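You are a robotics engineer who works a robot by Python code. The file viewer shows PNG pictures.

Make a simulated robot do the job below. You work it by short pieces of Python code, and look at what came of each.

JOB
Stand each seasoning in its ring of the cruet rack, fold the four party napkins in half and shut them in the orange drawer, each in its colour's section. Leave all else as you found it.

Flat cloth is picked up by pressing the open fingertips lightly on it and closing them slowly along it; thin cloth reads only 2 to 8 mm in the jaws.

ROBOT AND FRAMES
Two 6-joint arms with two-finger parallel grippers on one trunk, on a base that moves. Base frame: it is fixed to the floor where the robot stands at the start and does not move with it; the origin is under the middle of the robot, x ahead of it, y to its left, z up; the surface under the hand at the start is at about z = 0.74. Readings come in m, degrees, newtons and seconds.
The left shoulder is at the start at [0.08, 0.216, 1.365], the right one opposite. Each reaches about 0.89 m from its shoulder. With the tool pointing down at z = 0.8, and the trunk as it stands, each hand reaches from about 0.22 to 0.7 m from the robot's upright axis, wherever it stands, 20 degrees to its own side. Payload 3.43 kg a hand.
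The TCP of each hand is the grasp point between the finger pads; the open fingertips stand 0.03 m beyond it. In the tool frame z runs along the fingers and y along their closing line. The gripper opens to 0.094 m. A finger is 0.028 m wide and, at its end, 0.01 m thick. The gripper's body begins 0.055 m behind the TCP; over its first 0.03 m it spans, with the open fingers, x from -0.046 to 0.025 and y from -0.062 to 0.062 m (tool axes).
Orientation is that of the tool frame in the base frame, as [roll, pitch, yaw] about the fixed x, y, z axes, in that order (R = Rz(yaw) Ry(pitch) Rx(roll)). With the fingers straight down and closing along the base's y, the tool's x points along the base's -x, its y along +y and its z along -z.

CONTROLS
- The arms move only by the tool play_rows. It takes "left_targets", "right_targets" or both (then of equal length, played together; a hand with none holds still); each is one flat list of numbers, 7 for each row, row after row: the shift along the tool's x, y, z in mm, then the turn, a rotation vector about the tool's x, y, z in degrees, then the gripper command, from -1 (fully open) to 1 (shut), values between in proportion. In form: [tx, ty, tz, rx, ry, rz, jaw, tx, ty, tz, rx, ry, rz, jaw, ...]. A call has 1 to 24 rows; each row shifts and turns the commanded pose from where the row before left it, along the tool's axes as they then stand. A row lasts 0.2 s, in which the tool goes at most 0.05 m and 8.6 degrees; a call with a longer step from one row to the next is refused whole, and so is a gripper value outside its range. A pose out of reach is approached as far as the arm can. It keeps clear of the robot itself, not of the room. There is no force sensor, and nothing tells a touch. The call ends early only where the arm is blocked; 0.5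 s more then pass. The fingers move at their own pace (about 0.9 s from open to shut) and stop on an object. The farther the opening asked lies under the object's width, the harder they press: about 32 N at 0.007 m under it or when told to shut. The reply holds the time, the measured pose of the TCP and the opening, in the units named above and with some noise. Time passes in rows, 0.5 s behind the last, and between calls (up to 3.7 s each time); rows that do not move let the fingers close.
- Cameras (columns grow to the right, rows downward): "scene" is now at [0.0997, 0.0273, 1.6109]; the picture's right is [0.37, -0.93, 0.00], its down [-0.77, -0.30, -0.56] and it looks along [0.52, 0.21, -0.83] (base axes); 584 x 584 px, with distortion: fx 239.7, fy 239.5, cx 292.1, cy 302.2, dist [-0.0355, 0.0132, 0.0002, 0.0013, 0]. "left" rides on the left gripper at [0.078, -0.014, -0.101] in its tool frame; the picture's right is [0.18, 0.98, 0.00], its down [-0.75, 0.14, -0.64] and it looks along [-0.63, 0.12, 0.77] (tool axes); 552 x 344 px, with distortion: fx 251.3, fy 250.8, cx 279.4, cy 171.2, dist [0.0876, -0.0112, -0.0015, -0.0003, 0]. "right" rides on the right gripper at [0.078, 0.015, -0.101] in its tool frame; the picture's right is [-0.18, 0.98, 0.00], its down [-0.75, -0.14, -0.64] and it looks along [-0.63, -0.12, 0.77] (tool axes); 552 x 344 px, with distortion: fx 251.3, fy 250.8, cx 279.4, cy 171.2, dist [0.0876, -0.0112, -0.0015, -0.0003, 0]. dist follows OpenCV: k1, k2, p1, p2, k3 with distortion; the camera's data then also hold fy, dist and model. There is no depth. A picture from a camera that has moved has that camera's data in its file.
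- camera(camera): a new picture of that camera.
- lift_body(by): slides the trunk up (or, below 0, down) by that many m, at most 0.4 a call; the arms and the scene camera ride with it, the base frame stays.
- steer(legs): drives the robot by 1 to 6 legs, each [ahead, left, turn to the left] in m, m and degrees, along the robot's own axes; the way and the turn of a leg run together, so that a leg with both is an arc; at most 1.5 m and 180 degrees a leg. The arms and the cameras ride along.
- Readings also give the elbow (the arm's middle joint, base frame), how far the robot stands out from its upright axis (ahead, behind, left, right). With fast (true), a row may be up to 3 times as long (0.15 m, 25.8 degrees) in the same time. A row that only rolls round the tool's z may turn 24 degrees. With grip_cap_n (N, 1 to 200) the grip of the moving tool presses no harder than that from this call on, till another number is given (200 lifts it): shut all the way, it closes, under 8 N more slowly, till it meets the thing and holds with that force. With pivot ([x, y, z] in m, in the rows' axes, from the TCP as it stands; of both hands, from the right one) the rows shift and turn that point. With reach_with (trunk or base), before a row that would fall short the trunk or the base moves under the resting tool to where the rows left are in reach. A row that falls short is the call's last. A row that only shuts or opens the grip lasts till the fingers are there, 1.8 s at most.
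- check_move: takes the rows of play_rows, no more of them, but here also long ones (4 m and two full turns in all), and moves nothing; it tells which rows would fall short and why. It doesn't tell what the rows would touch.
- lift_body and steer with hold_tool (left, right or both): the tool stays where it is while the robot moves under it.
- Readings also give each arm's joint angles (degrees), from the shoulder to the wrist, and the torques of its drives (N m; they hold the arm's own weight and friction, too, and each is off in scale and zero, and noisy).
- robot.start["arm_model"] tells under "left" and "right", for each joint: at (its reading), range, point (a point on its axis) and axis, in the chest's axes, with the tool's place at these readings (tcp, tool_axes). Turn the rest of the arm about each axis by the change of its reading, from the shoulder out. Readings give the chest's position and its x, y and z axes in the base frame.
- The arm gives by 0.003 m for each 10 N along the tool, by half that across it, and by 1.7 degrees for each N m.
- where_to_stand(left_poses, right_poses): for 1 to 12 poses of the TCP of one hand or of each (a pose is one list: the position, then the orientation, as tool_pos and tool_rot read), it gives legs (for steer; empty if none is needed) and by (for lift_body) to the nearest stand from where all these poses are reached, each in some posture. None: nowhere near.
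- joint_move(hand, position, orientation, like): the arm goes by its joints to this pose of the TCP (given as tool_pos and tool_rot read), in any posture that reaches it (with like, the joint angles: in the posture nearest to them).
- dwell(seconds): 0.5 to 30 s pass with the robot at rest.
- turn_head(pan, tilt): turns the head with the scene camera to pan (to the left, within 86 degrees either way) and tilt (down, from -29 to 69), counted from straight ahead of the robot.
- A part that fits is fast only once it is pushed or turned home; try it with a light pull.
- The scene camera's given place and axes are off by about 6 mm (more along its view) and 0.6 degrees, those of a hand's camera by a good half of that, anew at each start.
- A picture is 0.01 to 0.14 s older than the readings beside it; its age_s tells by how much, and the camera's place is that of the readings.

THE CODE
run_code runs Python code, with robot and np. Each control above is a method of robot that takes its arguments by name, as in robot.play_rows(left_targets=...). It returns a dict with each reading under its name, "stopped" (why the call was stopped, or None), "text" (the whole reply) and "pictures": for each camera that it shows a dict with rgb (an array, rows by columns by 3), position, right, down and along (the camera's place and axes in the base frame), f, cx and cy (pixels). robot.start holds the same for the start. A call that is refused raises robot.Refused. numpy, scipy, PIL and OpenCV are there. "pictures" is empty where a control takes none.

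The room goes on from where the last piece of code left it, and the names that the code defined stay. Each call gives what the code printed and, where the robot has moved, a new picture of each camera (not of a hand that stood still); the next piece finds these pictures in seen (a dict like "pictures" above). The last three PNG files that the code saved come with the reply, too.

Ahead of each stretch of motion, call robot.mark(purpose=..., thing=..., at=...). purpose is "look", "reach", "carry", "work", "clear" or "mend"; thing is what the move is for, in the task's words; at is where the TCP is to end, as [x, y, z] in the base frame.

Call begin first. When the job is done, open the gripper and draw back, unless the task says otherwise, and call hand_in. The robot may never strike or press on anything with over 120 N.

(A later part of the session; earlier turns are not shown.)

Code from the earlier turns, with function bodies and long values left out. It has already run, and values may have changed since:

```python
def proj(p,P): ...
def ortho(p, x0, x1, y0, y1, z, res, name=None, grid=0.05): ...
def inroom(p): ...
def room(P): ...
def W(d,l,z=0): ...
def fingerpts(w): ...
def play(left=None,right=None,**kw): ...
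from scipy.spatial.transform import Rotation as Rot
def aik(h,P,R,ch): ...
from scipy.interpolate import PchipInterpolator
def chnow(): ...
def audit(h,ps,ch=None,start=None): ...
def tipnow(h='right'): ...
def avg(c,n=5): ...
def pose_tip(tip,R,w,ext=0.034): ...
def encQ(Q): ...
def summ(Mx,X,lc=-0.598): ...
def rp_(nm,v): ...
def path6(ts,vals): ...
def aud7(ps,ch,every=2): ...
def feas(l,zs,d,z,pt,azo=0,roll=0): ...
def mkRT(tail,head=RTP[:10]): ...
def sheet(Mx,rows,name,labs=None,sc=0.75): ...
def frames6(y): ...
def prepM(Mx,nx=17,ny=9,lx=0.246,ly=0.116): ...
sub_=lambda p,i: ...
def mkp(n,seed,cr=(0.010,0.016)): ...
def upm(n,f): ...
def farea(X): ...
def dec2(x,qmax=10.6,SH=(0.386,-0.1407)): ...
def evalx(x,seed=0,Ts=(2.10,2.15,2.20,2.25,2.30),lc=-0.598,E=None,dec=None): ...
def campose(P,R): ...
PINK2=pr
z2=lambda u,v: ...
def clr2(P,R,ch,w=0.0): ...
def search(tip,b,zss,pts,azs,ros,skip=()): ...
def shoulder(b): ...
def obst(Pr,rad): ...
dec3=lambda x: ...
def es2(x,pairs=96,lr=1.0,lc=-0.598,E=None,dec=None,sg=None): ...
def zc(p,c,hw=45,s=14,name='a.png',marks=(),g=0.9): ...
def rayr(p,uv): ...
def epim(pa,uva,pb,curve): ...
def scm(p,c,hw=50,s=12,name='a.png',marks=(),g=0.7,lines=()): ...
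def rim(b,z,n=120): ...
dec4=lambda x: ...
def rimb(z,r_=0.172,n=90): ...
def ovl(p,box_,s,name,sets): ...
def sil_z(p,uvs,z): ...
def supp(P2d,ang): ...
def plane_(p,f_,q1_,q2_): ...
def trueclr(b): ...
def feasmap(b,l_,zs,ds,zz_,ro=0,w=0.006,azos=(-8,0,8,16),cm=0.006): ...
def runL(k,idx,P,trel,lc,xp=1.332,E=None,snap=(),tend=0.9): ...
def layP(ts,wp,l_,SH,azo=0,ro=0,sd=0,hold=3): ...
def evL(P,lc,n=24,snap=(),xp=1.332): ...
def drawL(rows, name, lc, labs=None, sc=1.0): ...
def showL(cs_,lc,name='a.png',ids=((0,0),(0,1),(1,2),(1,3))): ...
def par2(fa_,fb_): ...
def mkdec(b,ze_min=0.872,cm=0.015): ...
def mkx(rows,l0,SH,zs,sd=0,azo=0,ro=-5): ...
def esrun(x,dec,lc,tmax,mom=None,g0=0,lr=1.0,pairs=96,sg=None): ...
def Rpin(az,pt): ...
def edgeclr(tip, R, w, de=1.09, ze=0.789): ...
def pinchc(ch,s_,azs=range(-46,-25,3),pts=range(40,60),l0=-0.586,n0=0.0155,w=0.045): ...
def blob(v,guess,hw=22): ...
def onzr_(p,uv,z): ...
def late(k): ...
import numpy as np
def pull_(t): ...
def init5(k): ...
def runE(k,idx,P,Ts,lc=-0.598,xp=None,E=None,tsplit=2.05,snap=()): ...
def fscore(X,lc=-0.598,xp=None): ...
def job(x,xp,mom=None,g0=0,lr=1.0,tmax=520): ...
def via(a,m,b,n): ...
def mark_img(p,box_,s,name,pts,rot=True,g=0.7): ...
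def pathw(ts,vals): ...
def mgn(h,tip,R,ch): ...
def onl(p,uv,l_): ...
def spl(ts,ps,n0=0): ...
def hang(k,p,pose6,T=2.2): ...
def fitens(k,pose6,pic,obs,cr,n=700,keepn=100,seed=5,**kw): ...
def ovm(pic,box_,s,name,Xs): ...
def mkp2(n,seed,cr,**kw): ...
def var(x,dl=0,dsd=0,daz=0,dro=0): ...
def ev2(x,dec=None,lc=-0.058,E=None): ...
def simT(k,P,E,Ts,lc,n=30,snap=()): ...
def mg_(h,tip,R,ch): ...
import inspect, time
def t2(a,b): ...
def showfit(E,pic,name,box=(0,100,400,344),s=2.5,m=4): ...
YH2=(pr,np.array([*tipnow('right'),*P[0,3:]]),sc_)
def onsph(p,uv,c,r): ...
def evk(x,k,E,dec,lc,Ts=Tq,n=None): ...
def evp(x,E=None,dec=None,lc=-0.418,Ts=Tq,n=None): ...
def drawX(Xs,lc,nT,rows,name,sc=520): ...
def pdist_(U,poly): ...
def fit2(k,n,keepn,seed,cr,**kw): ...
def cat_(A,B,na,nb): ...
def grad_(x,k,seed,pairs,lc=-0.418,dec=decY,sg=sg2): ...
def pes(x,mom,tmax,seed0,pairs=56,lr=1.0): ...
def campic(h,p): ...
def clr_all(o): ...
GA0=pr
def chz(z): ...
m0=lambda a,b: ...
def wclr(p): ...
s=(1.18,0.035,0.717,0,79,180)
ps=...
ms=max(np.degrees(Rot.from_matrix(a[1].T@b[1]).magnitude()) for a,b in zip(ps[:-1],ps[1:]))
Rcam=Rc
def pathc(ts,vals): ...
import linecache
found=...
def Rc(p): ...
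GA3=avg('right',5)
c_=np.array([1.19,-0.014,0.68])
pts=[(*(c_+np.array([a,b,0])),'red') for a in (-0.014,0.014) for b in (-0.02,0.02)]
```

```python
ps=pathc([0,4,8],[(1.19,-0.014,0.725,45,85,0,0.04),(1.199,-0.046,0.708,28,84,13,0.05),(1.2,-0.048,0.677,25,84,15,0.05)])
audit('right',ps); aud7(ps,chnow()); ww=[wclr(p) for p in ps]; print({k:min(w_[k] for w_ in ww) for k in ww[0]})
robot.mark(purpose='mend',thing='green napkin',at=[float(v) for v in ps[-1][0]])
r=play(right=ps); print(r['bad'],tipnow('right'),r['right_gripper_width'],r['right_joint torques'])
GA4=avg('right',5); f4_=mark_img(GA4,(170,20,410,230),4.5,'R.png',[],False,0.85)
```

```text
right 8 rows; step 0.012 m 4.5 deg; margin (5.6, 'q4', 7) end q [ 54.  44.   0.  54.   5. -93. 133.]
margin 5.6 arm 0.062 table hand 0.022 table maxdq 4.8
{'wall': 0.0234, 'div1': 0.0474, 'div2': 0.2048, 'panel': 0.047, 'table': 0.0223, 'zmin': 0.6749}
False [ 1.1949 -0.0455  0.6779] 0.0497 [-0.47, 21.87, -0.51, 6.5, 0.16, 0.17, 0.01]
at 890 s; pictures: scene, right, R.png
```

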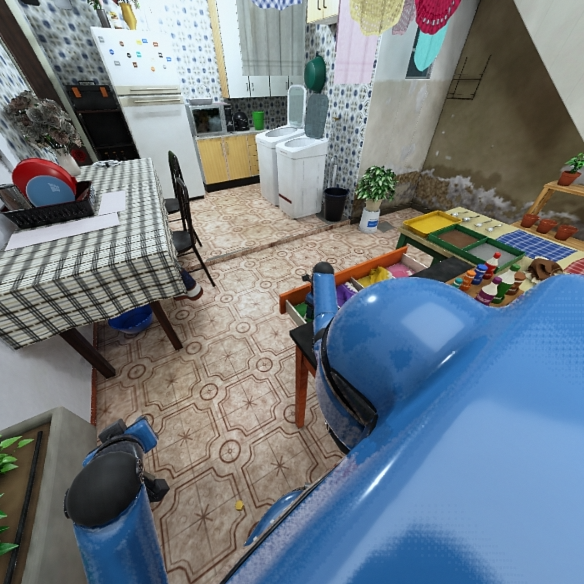

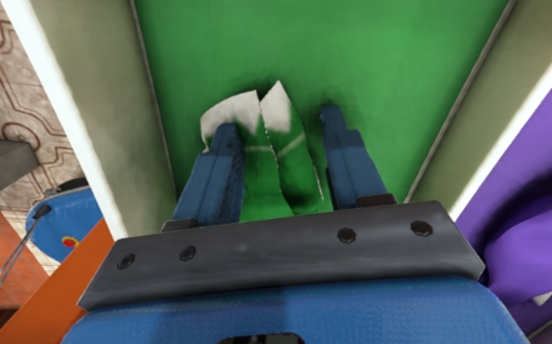

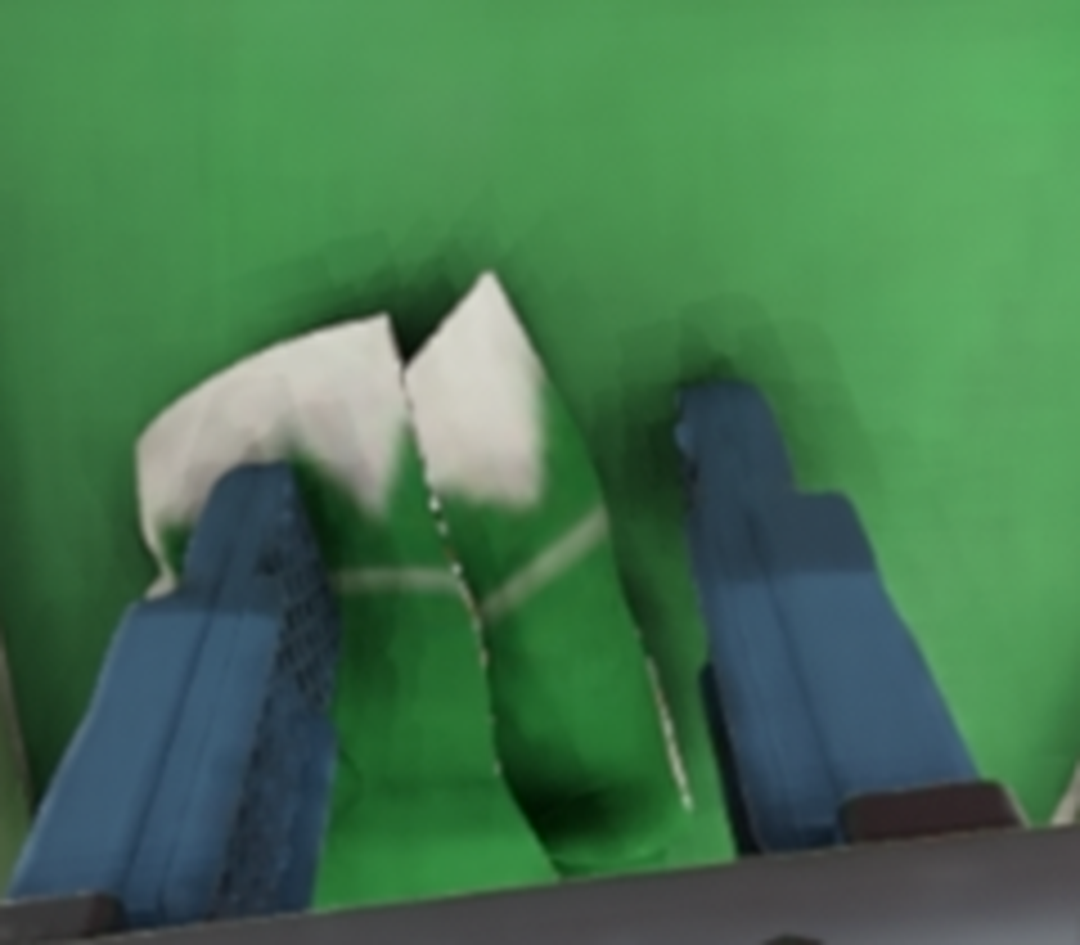

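```python
v=[(1.2,-0.048,0.677,25,84,15,0.05),(1.2,-0.048,0.6715,25,84,15,0.05),(1.2,-0.048,0.6715,25,84,15,0.05),(1.198,-0.040,0.6715,25,84,15,0.010)]
ps=pathc([0,2,3,11],v); ps+=[(ps[-1][0],ps[-1][1],1.0)]*2
robot.mark(purpose='mend',thing='green napkin',at=[float(v) for v in ps[-1][0]])
r=play(right=ps,grip_cap_n=22); print(r['bad'],tipnow('right'),r['right_gripper_width'],r['right_joint torques'])
GA5=avg('right',5); f5_=mark_img(GA5,(170,20,410,230),4.5,'R.png',[],False,0.85)
```

```text
False [ 1.1943 -0.0377  0.674 ] 0.0027 [-0.15, 18.1, -0.63, 4.57, 0.26, -0.09, -0.02]
at 894 s; pictures: scene, right, R.png
```

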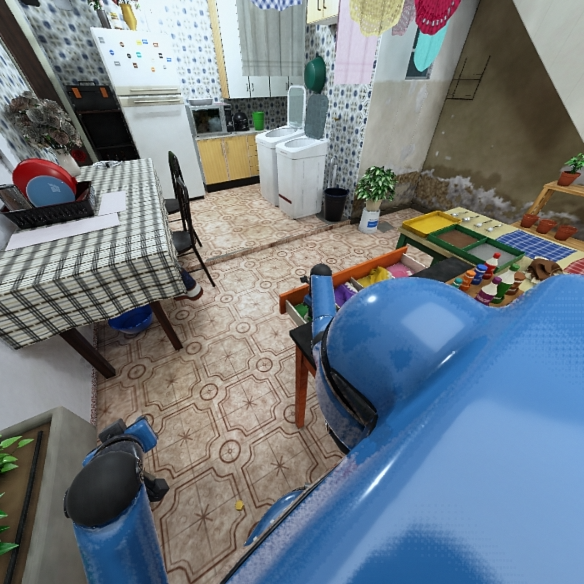

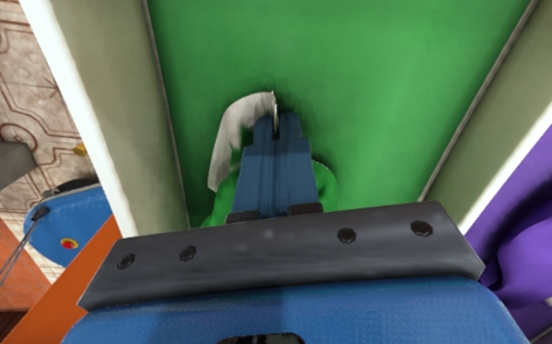

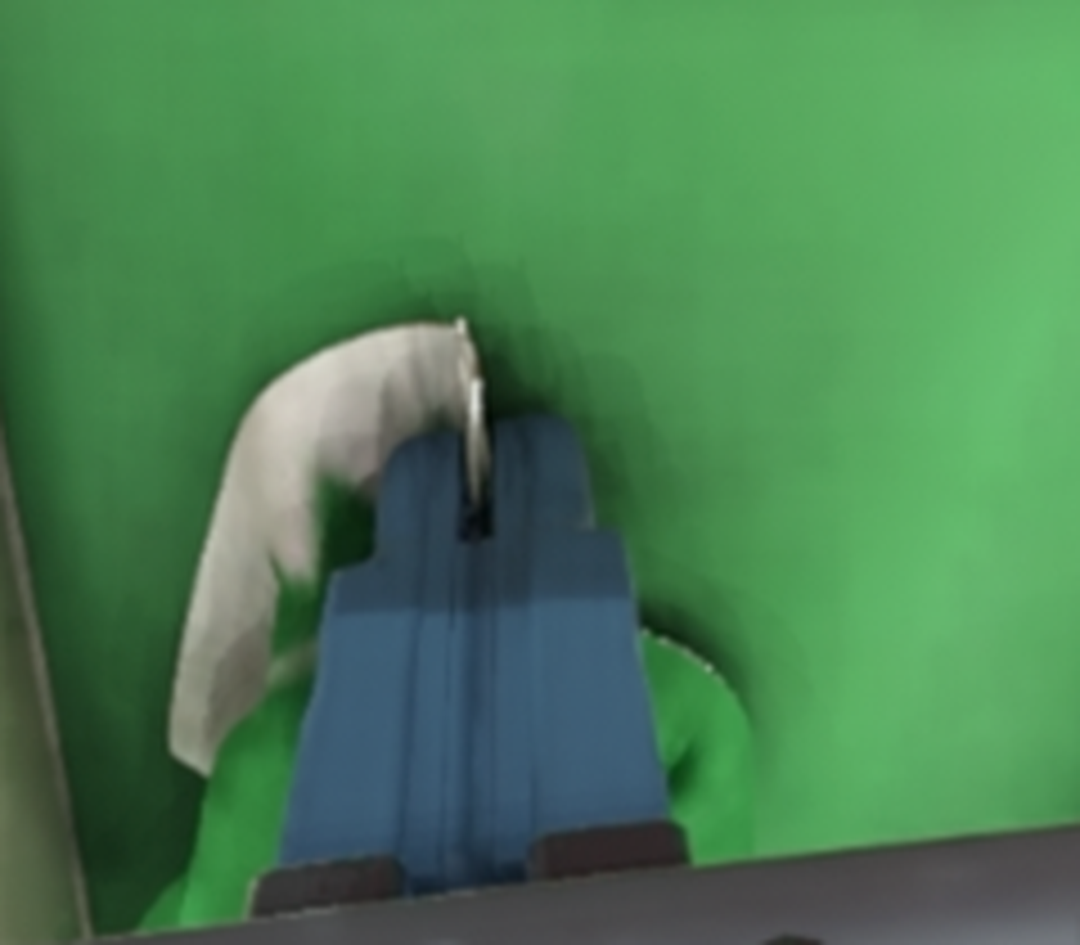

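```python
ps=pathc([0,5],[(1.198,-0.040,0.6715,25,84,15,0),(1.2,-0.05,0.702,15,83,10,0)])
robot.mark(purpose='mend',thing='green napkin',at=[float(v) for v in ps[-1][0]])
r=play(right=ps); print(r['bad'],tipnow('right'),r['right_gripper_width'])
GA6=avg('right',5); f6_=mark_img(GA6,(150,20,410,230),4.3,'R.png',[],False,0.85)
```

```text
False [ 1.1963 -0.0481  0.7041] 0.0026
at 895 s; pictures: scene, right, R.png
```

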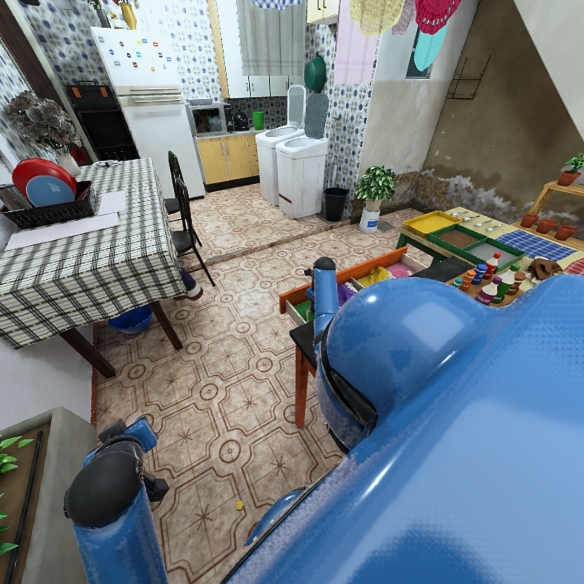

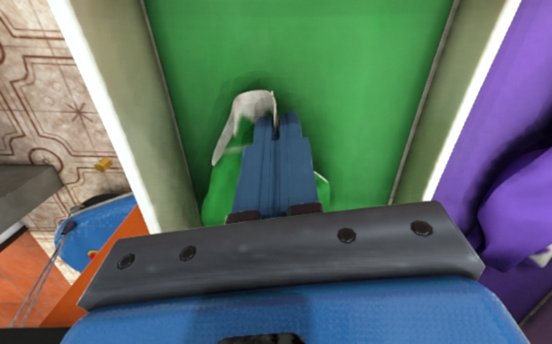

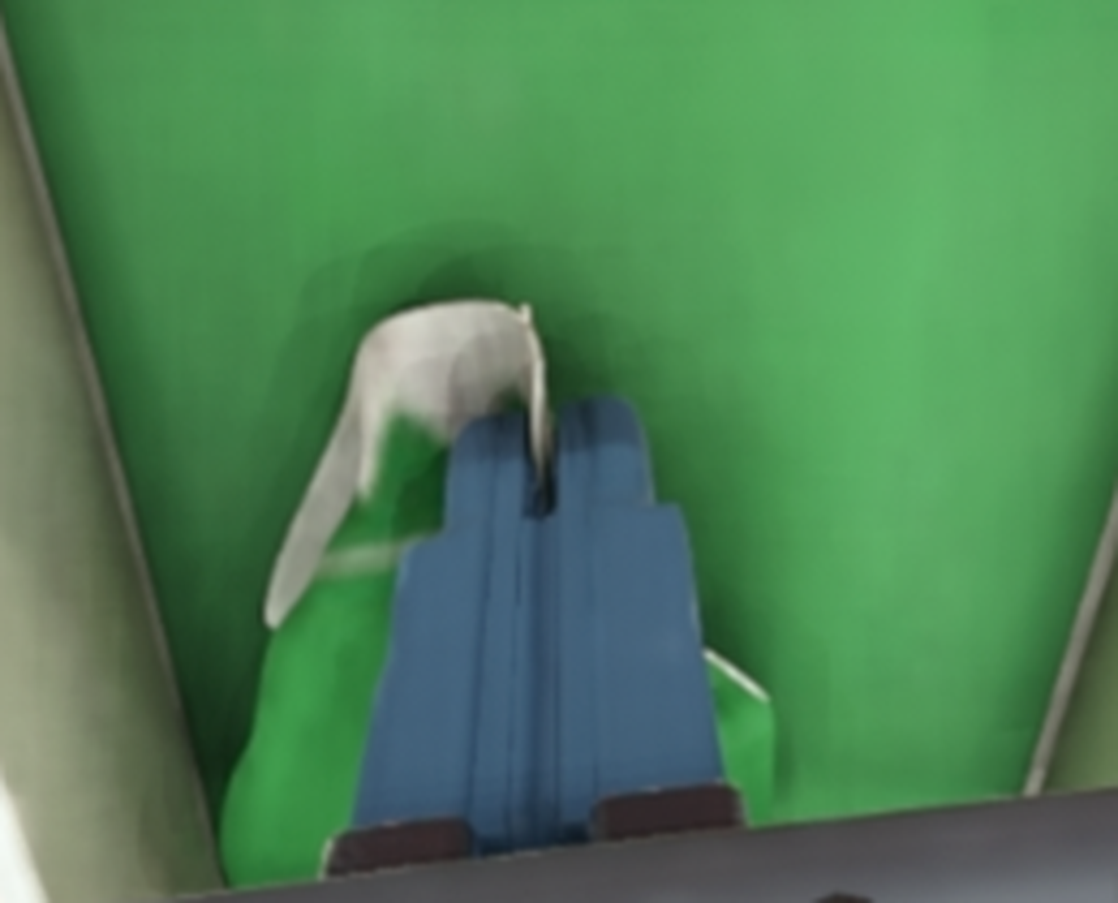

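```python
ps=pathc([0,5,9],[(1.2,-0.05,0.702,15,83,10,0),(1.198,-0.048,0.755,0,79,3,0),(1.194,-0.04,0.785,-5,77,0,0)])
audit('right',ps); aud7(ps,chnow())
robot.mark(purpose='mend',thing='green napkin',at=[float(v) for v in ps[-1][0]])
r=play(right=ps); print(r['bad'],tipnow('right'),r['right_gripper_width'])
GA7=avg('right',5); f7_=mark_img(GA7,(150,0,410,230),4.3,'R.png',[],False,0.85)
sc_=avg('scene',5); v=np.array(proj(sc_,W(1.19,-0.04,0.73))).ravel(); bx=(int(v[0]-35),int(v[1]-35),int(v[0]+35),int(v[1]+35))
fC=mark_img(sc_,bx,12,'C.png',[],False)
```

```text
right 9 rows; step 0.012 m 2.0 deg; margin (8.2, 'q6', 8) end q [  54.   39.    0.   81.    6. -107.  150.]
margin 8.2 arm 0.050 table hand 0.021 table maxdq 3.0
False [ 1.1906 -0.0373  0.788 ] 0.0026
at 898 s; pictures: scene, right, R.png, C.png
```

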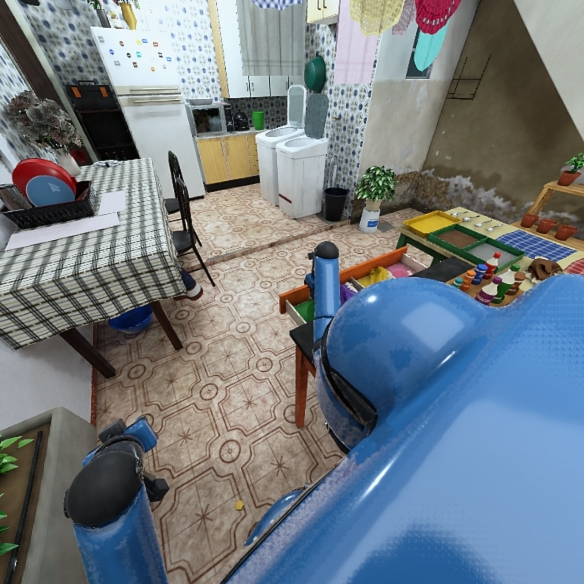

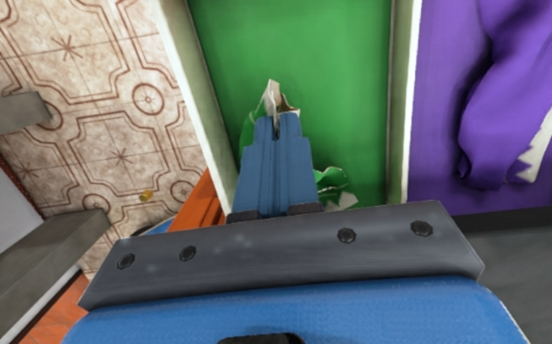

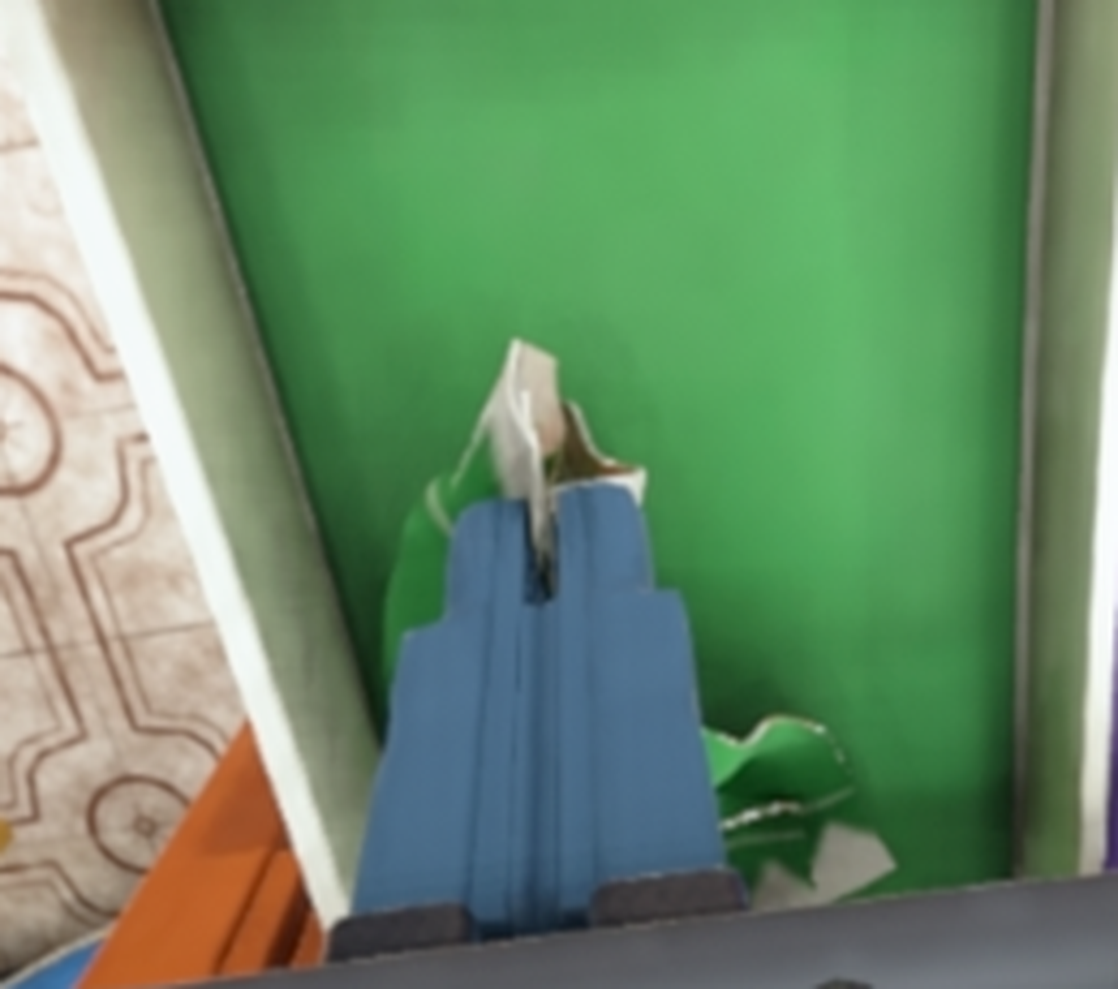

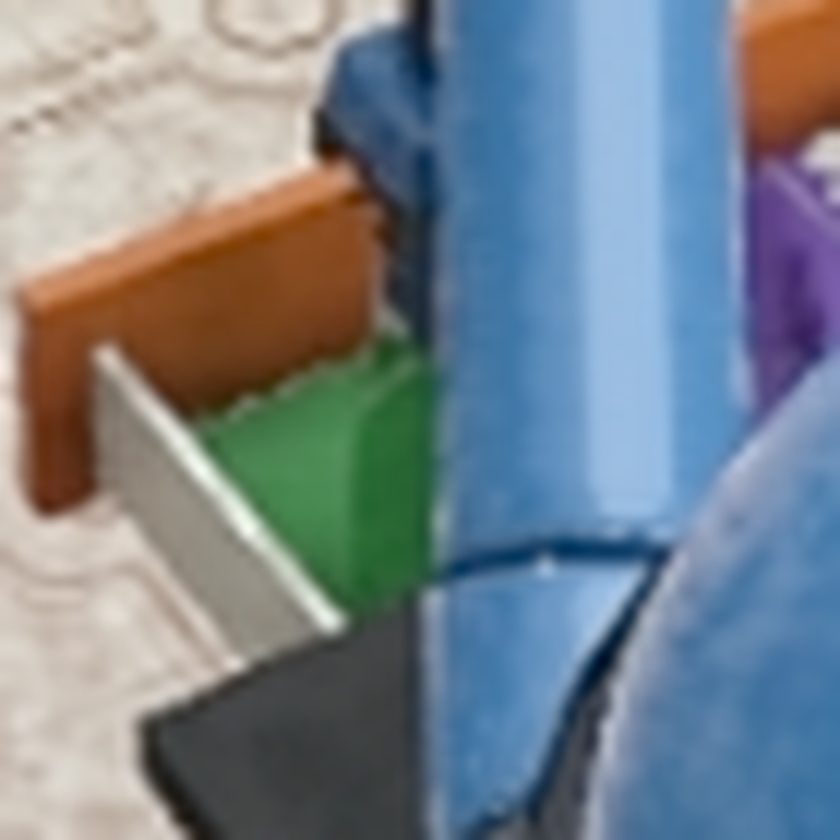

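```python
GA7=avg('right',10)
g7=mark_img(GA7,(235,60,325,140),12,'R.png',[],False,0.7)
for nm,q in [('a',(518,340)),('b',(555,360)),('c',(575,405)),('d',(640,470)),('e',(705,730)),('f',(790,718)),('g',(850,790)),('h',(725,828)),('nearcorner',(893,865)),('left',(385,620)),('line',(432,485))]:
    print(nm,[np.round(onzr_(GA7,f7_(*q),z),3).tolist() for z in (0.675,0.70,0.74)])
print(room(GA7['position']))
g8=mark_img(GA7,(300,150,380,220),12,'G.png',[],False,0.7)
```

```text
a [[1.21, -0.028, 0.675], [1.213, -0.03, 0.7], [1.218, -0.033, 0.74]]
b [[1.205, -0.036, 0.675], [1.208, -0.037, 0.7], [1.214, -0.039, 0.74]]
c [[1.194, -0.038, 0.675], [1.199, -0.039, 0.7], [1.206, -0.041, 0.74]]
d [[1.177, -0.051, 0.675], [1.183, -0.051, 0.7], [1.193, -0.05, 0.74]]
e [[1.105, -0.058, 0.675], [1.118, -0.057, 0.7], [1.139, -0.056, 0.74]]
f [[1.104, -0.081, 0.675], [1.118, -0.078, 0.7], [1.138, -0.073, 0.74]]
g [[1.079, -0.095, 0.675], [1.095, -0.09, 0.7], [1.12, -0.083, 0.74]]
h [[1.073, -0.06, 0.675], [1.089, -0.059, 0.7], [1.115, -0.057, 0.74]]
nearcorner [[1.053, -0.105, 0.675], [1.071, -0.1, 0.7], [1.099, -0.091, 0.74]]
left [[1.15, 0.019, 0.675], [1.159, 0.013, 0.7], [1.173, 0.002, 0.74]]
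line [[1.182, -0.001, 0.675], [1.188, -0.006, 0.7], [1.197, -0.013, 0.74]]
[ 1.2408 -0.0483  0.9362]
at 898 s; pictures: R.png, G.png
```

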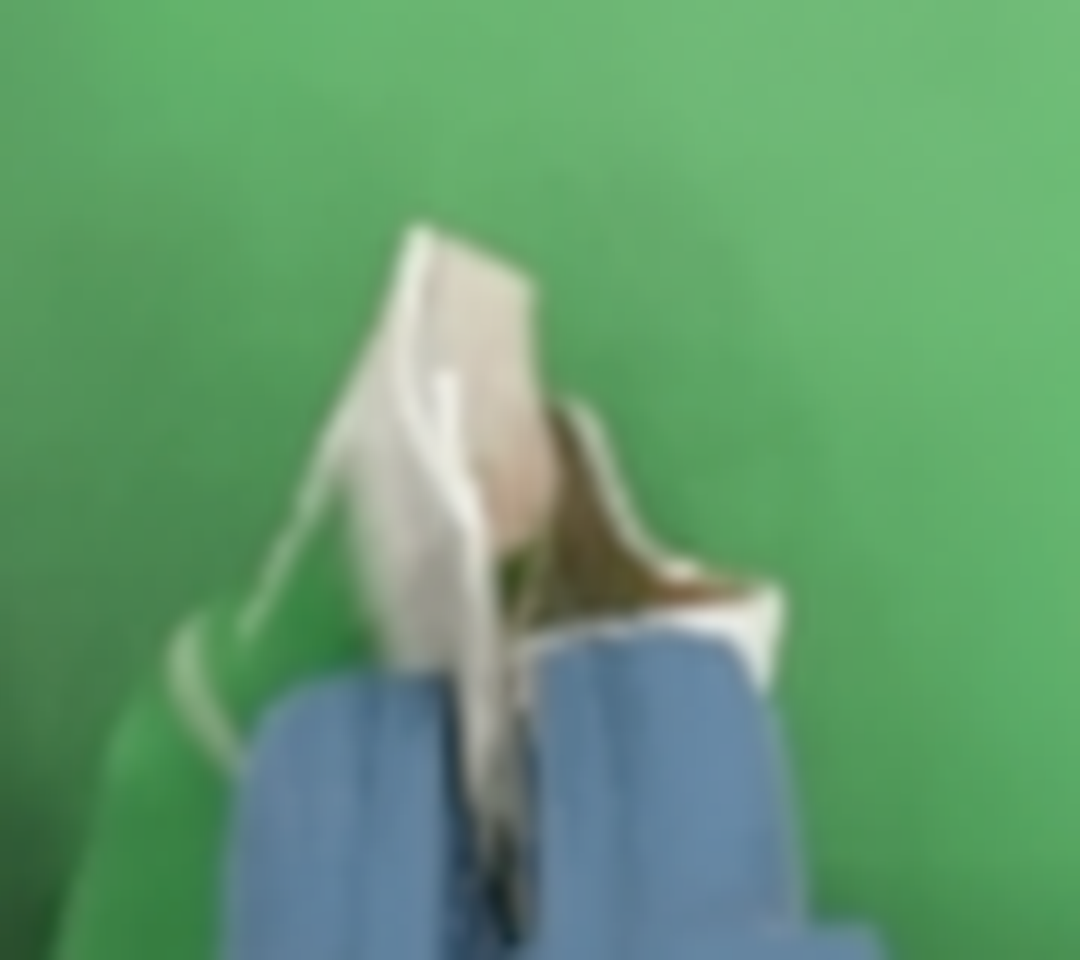

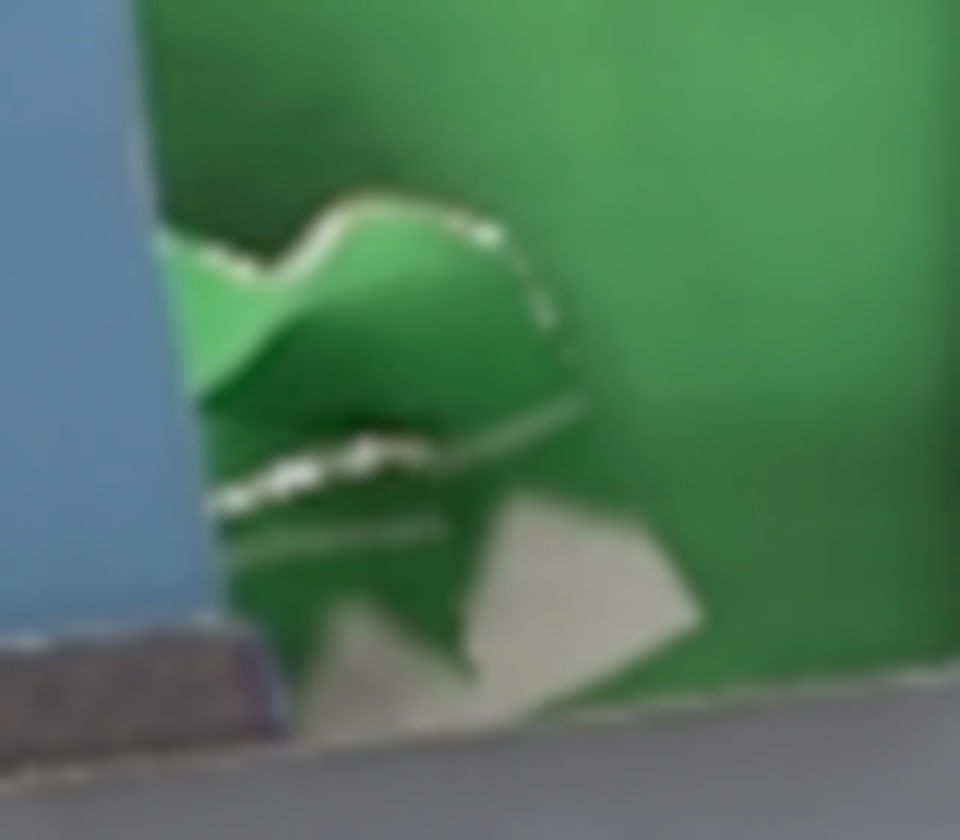

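```python
ps=pathc([0,4,8,12,16],[(1.194,-0.04,0.785,-5,77,0,0),(1.196,-0.009,0.77,-8,76,0,0),(1.216,-0.04,0.748,-15,73,0,0),(1.234,-0.08,0.72,-22,70,-2,0),(1.244,-0.108,0.692,-26,68,-4,0)])
audit('right',ps); aud7(ps,chnow()); ww=[wclr(p) for p in ps]; print({k:min(w_[k] for w_ in ww) for k in ww[0]})
ch=chnow(); mg=min(aik('right',p[0],p[1],ch)[1].min() for p in ps)
if mg>0.5:
    robot.mark(purpose='mend',thing='green napkin',at=[float(v) for v in ps[-1][0]])
    r=play(right=ps); print(r['bad'],tipnow('right'),r['right_gripper_width'])
    GA8=avg('right',5); f8_=mark_img(GA8,(110,20,410,230),3.8,'R.png',[],False,0.8)
    ortho(inroom(GA8),1.02,1.3,-0.16,0.05,0.677,0.0003,'O.png',0.02)
```

```text
right 16 rows; step 0.014 m 1.0 deg; margin (7.6, 'q4', 15) end q [ 56.  42.   0.  56.   3. -75. 148.]
margin 7.6 arm 0.034 table hand 0.028 panel maxdq 3.0
{'wall': 0.0457, 'div1': 0.0201, 'div2': 0.177, 'panel': 0.0271, 'table': 0.0356, 'zmin': 0.6857}
False [ 1.2399 -0.1051  0.6938] 0.0026
at 901 s; pictures: scene, right, R.png, O.png
```

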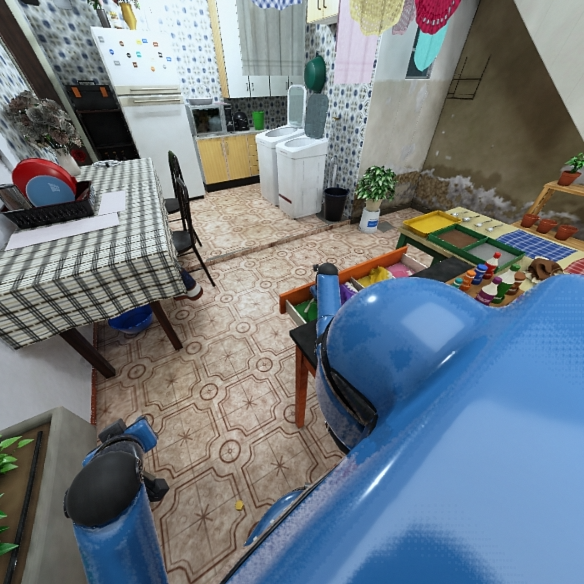

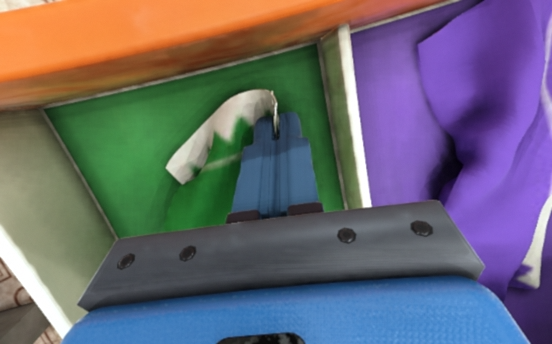

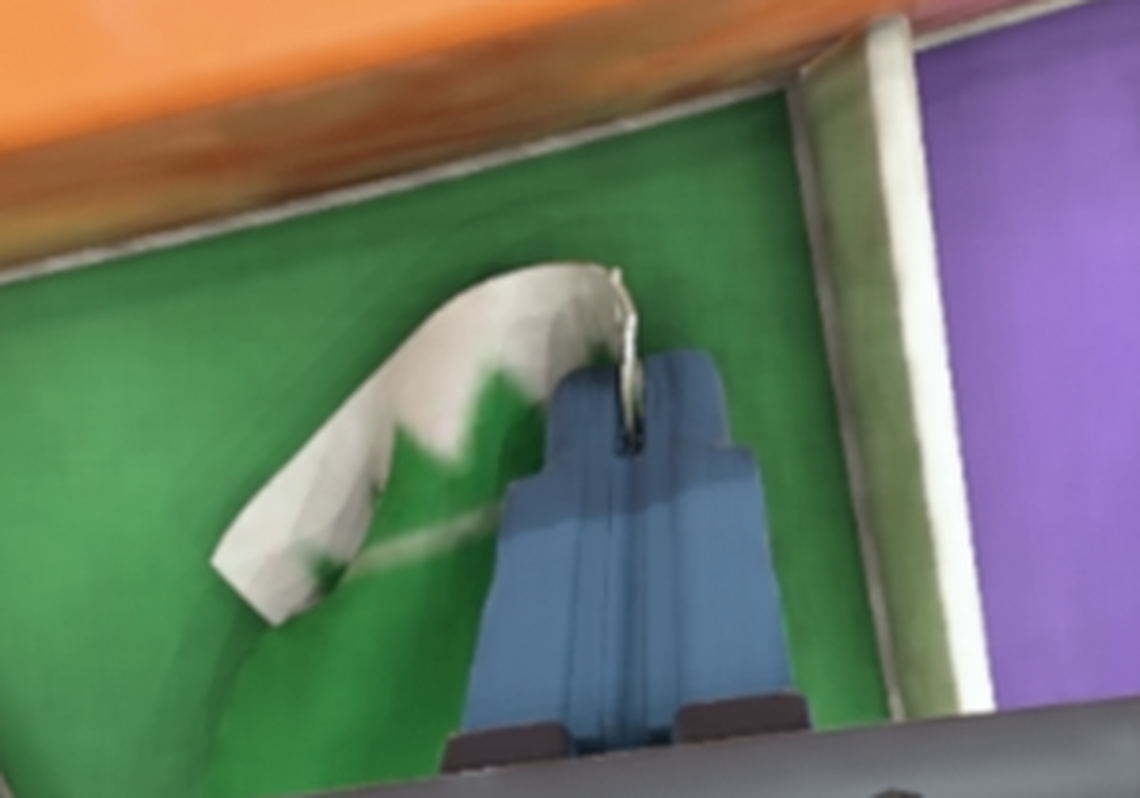

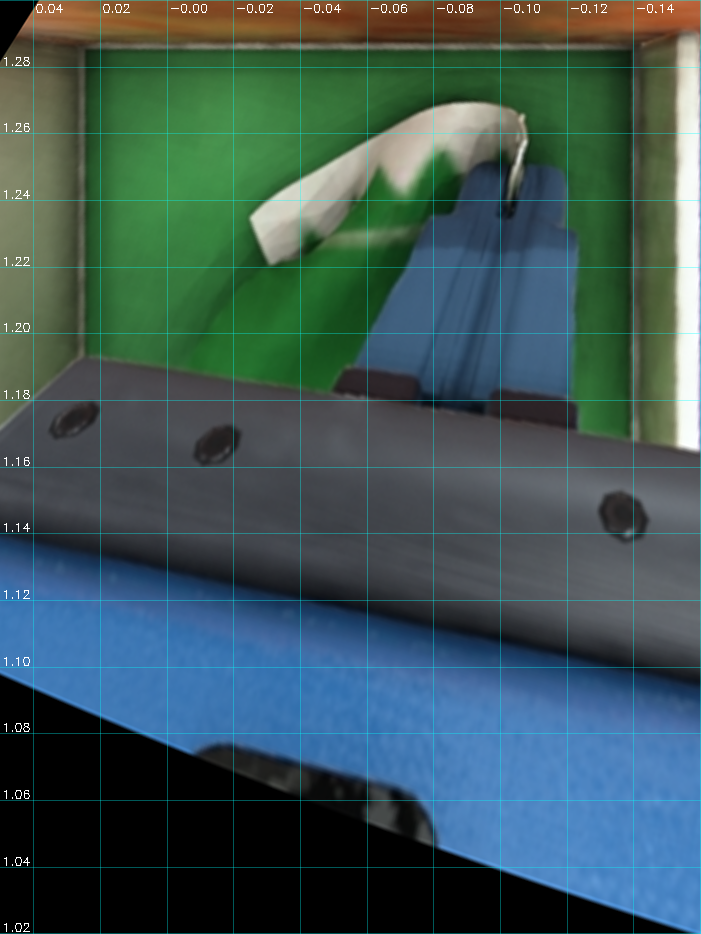

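```python
ps=pathc([0,2,5,9,14],[(1.244,-0.108,0.692,-26,68,-4,0.003),(1.245,-0.109,0.686,-26,68,-4,0.012),(1.245,-0.109,0.688,-26,68,-4,0.026),(1.232,-0.102,0.735,-24,70,-3,0.04),(1.205,-0.05,0.775,-10,74,0,0.07)])
audit('right',ps); ww=[wclr(p) for p in ps]; print({k:min(w_[k] for w_ in ww) for k in ww[0]})
robot.mark(purpose='mend',thing='green napkin',at=[float(v) for v in ps[-1][0]])
r=play(right=ps); print(r['bad'],tipnow('right'),r['right_gripper_width'])
GA9=avg('right',6); f9_=mark_img(GA9,(150,0,410,230),4.3,'R.png',[],False,0.8)
ortho(inroom(GA9),1.02,1.3,-0.34,0.05,0.677,0.00035,'O.png',0.02)
```

```text
right 14 rows; step 0.017 m 1.5 deg; margin (5.9, 'q4', 1) end q [  54.   39.    0.   80.    6. -102.  149.]
{'wall': 0.0532, 'div1': 0.0062, 'div2': 0.1743, 'panel': 0.0252, 'table': 0.0385, 'zmin': 0.6787}
False [ 1.2002 -0.0479  0.7773] 0.0695
at 905 s; pictures: scene, right, R.png, O.png
```

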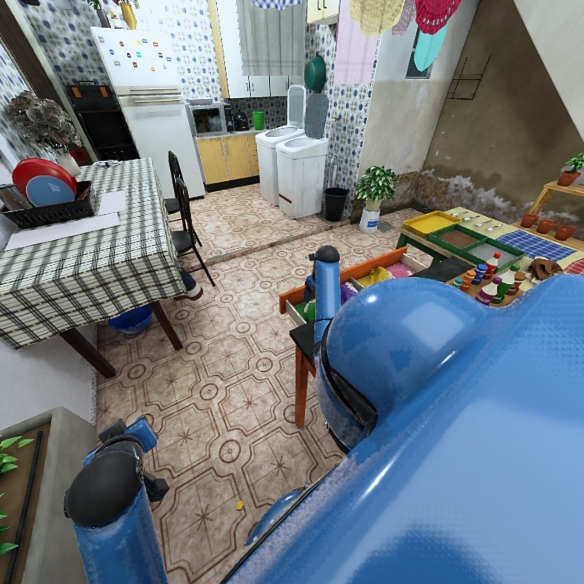

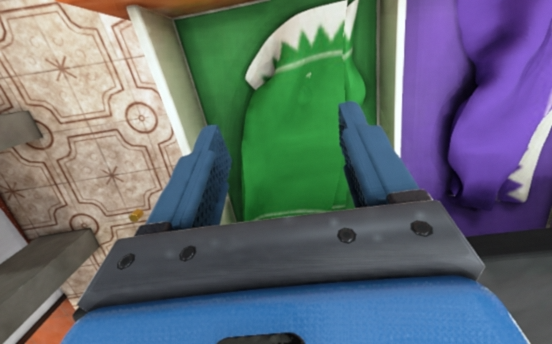

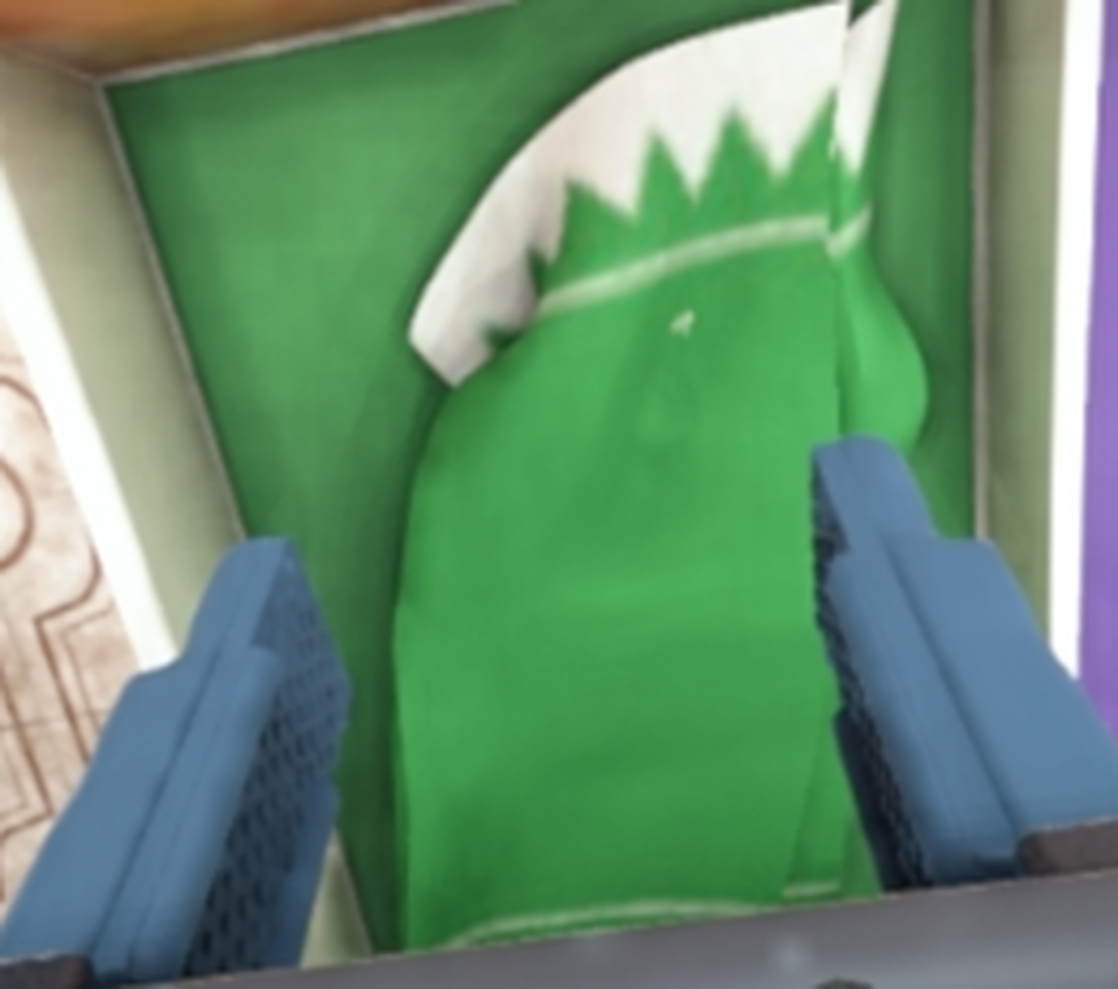

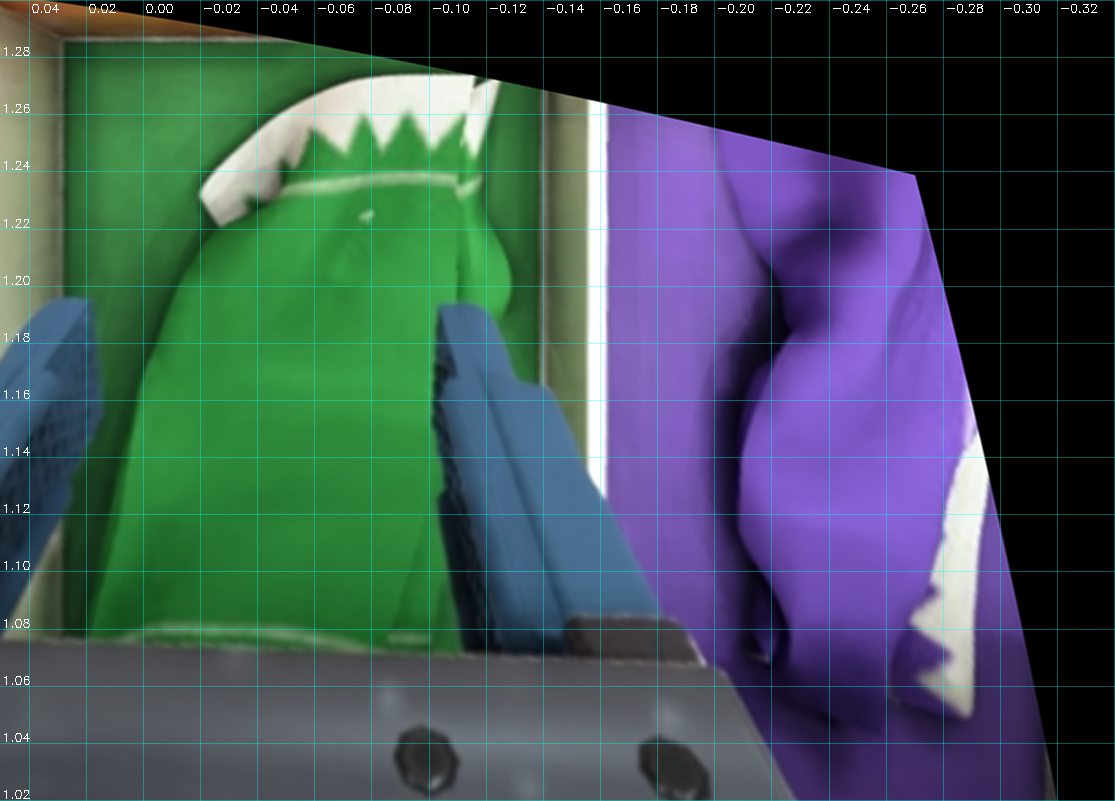

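```python
p9=mark_img(GA9,(390,0,552,240),4.2,'R.png',[],False,0.75)
p8=mark_img(GA8,(350,0,552,344),3,'G.png',[],False,0.75)
p0=mark_img(GA0,(370,205,552,344),6,'O.png',[],True,0.75)
print(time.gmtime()[3:5])
```

```text
(0, 13)
at 905 s; pictures: R.png, G.png, O.png
```

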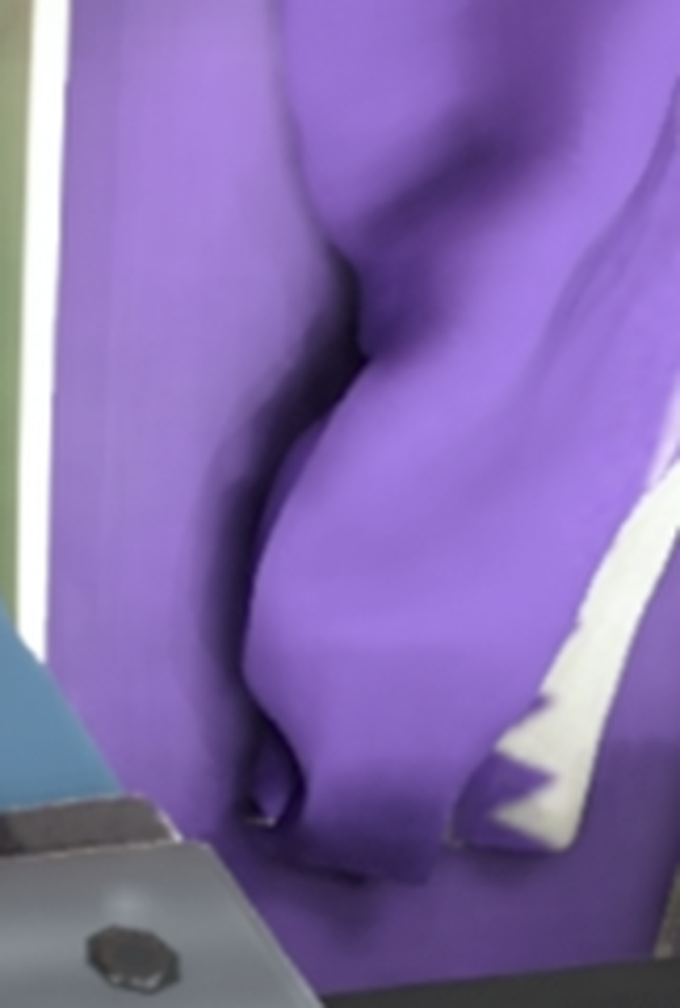

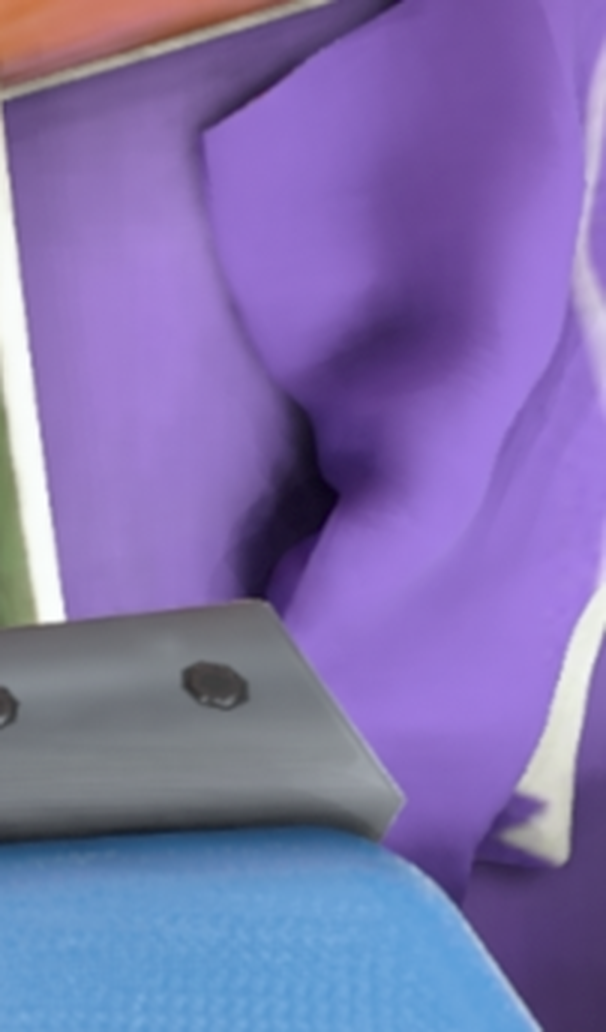

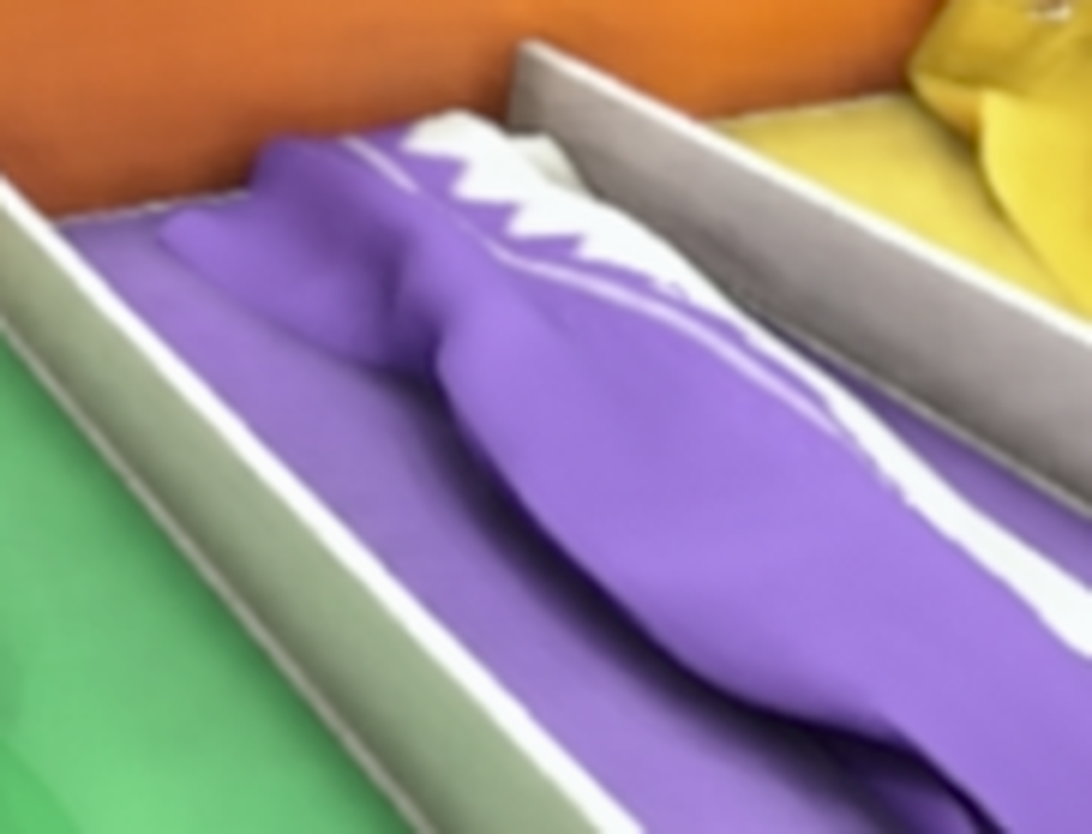

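```python
def Rl(p): # pitch p about the l axis, camera on the far side; p>90 leans outwards
    return Rcam(0,p,0) if p<=90 else Rcam(180,180-p,0)
def pushpose(f,l,z,p,gap=0.0):
    s=np.sin(np.radians(p)); d_=f+gap+(0.014/s+(0.755-z)/np.tan(np.radians(p)) if p<=90 else 0.014*s); return (d_,l,z),Rl(p)
for zs in (1.167,1.20,1.22,1.24):
    c=chz(zs)
    for l in (0.03,0.0,-0.03,-0.06):
        print(zs,l,'start',[mgn('right',*pushpose(1.304,l,0.737,p,0.008),c) for p in (58,64,70)],'end',[mgn('right',*pushpose(1.086,l,0.725,p),c) for p in (100,103)])
fp=fingerpts(0.0); print([(round(float(z),3),round(float(fp[np.abs(fp[:,2]-z)<0.002,0].min()),4)) for z in np.unique(np.round(fp[:,2],3))[::2]])
```

```text
1.167 0.03 start [' 12.8 q4', '  7.8 q4', '  0.9 q4'] end [' -7.7 q6', ' -8.8 q6']
1.167 0.0 start ['  7.9 q4', '  2.4 q4', ' -5.6 q4'] end [' -5.9 q6', ' -6.9 q6']
1.167 -0.03 start ['  1.7 q4', ' -4.6 q4', '-14.8 q4'] end [' -3.8 q6', ' -4.7 q6']
1.167 -0.06 start [' -6.3 q4', '-14.7 q4', '-35.8 q4'] end [' -1.4 q6', ' -2.1 q6']
1.2 0.03 start ['  7.7 q4', '  2.6 q4', ' -5.1 q4'] end [' -2.6 q6', ' -3.8 q6']
1.2 0.0 start ['  2.3 q4', ' -3.5 q4', '-12.9 q4'] end [' -0.9 q6', ' -1.9 q6']
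1.2 -0.03 start [' -4.7 q4', '-12.0 q4', '-27.9 q4'] end ['  1.2 q6', '  0.4 q6']
1.2 -0.06 start ['-14.7 q4', '-28.6 q4', '-35.8 q4'] end ['  3.7 q6', '  3.0 q6']
1.22 0.03 start ['  4.0 q4', ' -1.4 q4', ' -9.8 q4'] end ['  0.5 q6', ' -0.6 q6']
1.22 0.0 start [' -1.9 q4', ' -8.2 q4', '-19.6 q4'] end ['  2.3 q6', '  1.3 q6']
1.22 -0.03 start [' -9.8 q4', '-18.7 q4', '-35.8 q4'] end ['  4.4 q6', '  3.6 q6']
1.22 -0.06 start ['-23.2 q4', '-35.8 q4', '-35.8 q4'] end ['  6.9 q6', '  6.3 q6']
1.24 0.03 start [' -0.3 q4', ' -6.2 q4', '-16.1 q4'] end ['  3.8 q6', '  2.7 q6']
1.24 0.0 start [' -7.0 q4', '-14.3 q4', '-35.8 q4'] end ['  5.6 q6', '  4.6 q6']
1.24 -0.03 start ['-16.7 q4', '-34.5 q4', '-35.8 q4'] end ['  7.7 q6', '  7.0 q6']
1.24 -0.06 start ['-35.8 q4', '-35.8 q4', '-35.8 q4'] end [' 10.3 q6', '  9.2 q4']
[(-0.055, -0.016), (-0.04, -0.016), (-0.024, -0.014), (-0.008, -0.014), (0.008, -0.014), (0.023, -0.014)]
at 905 s; pictures: none, as the robot has not moved
```

```python
ortho(inroom(PINK2),1.03,1.38,-0.72,-0.48,0.677,0.0005,'O.png',0.05)
ortho(inroom(YH2[0]),1.08,1.42,-0.72,-0.48,0.677,0.0005,'G.png',0.05)
sc_=avg('scene',8); v=np.array(proj(sc_,W(1.19,-0.5,0.68))).ravel(); bx=(int(v[0]-40),int(v[1]-28),int(v[0]+40),int(v[1]+28))
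fC=mark_img(sc_,bx,13,'C.png',[],False)
```

```text
at 905 s; pictures: O.png, G.png, C.png
```

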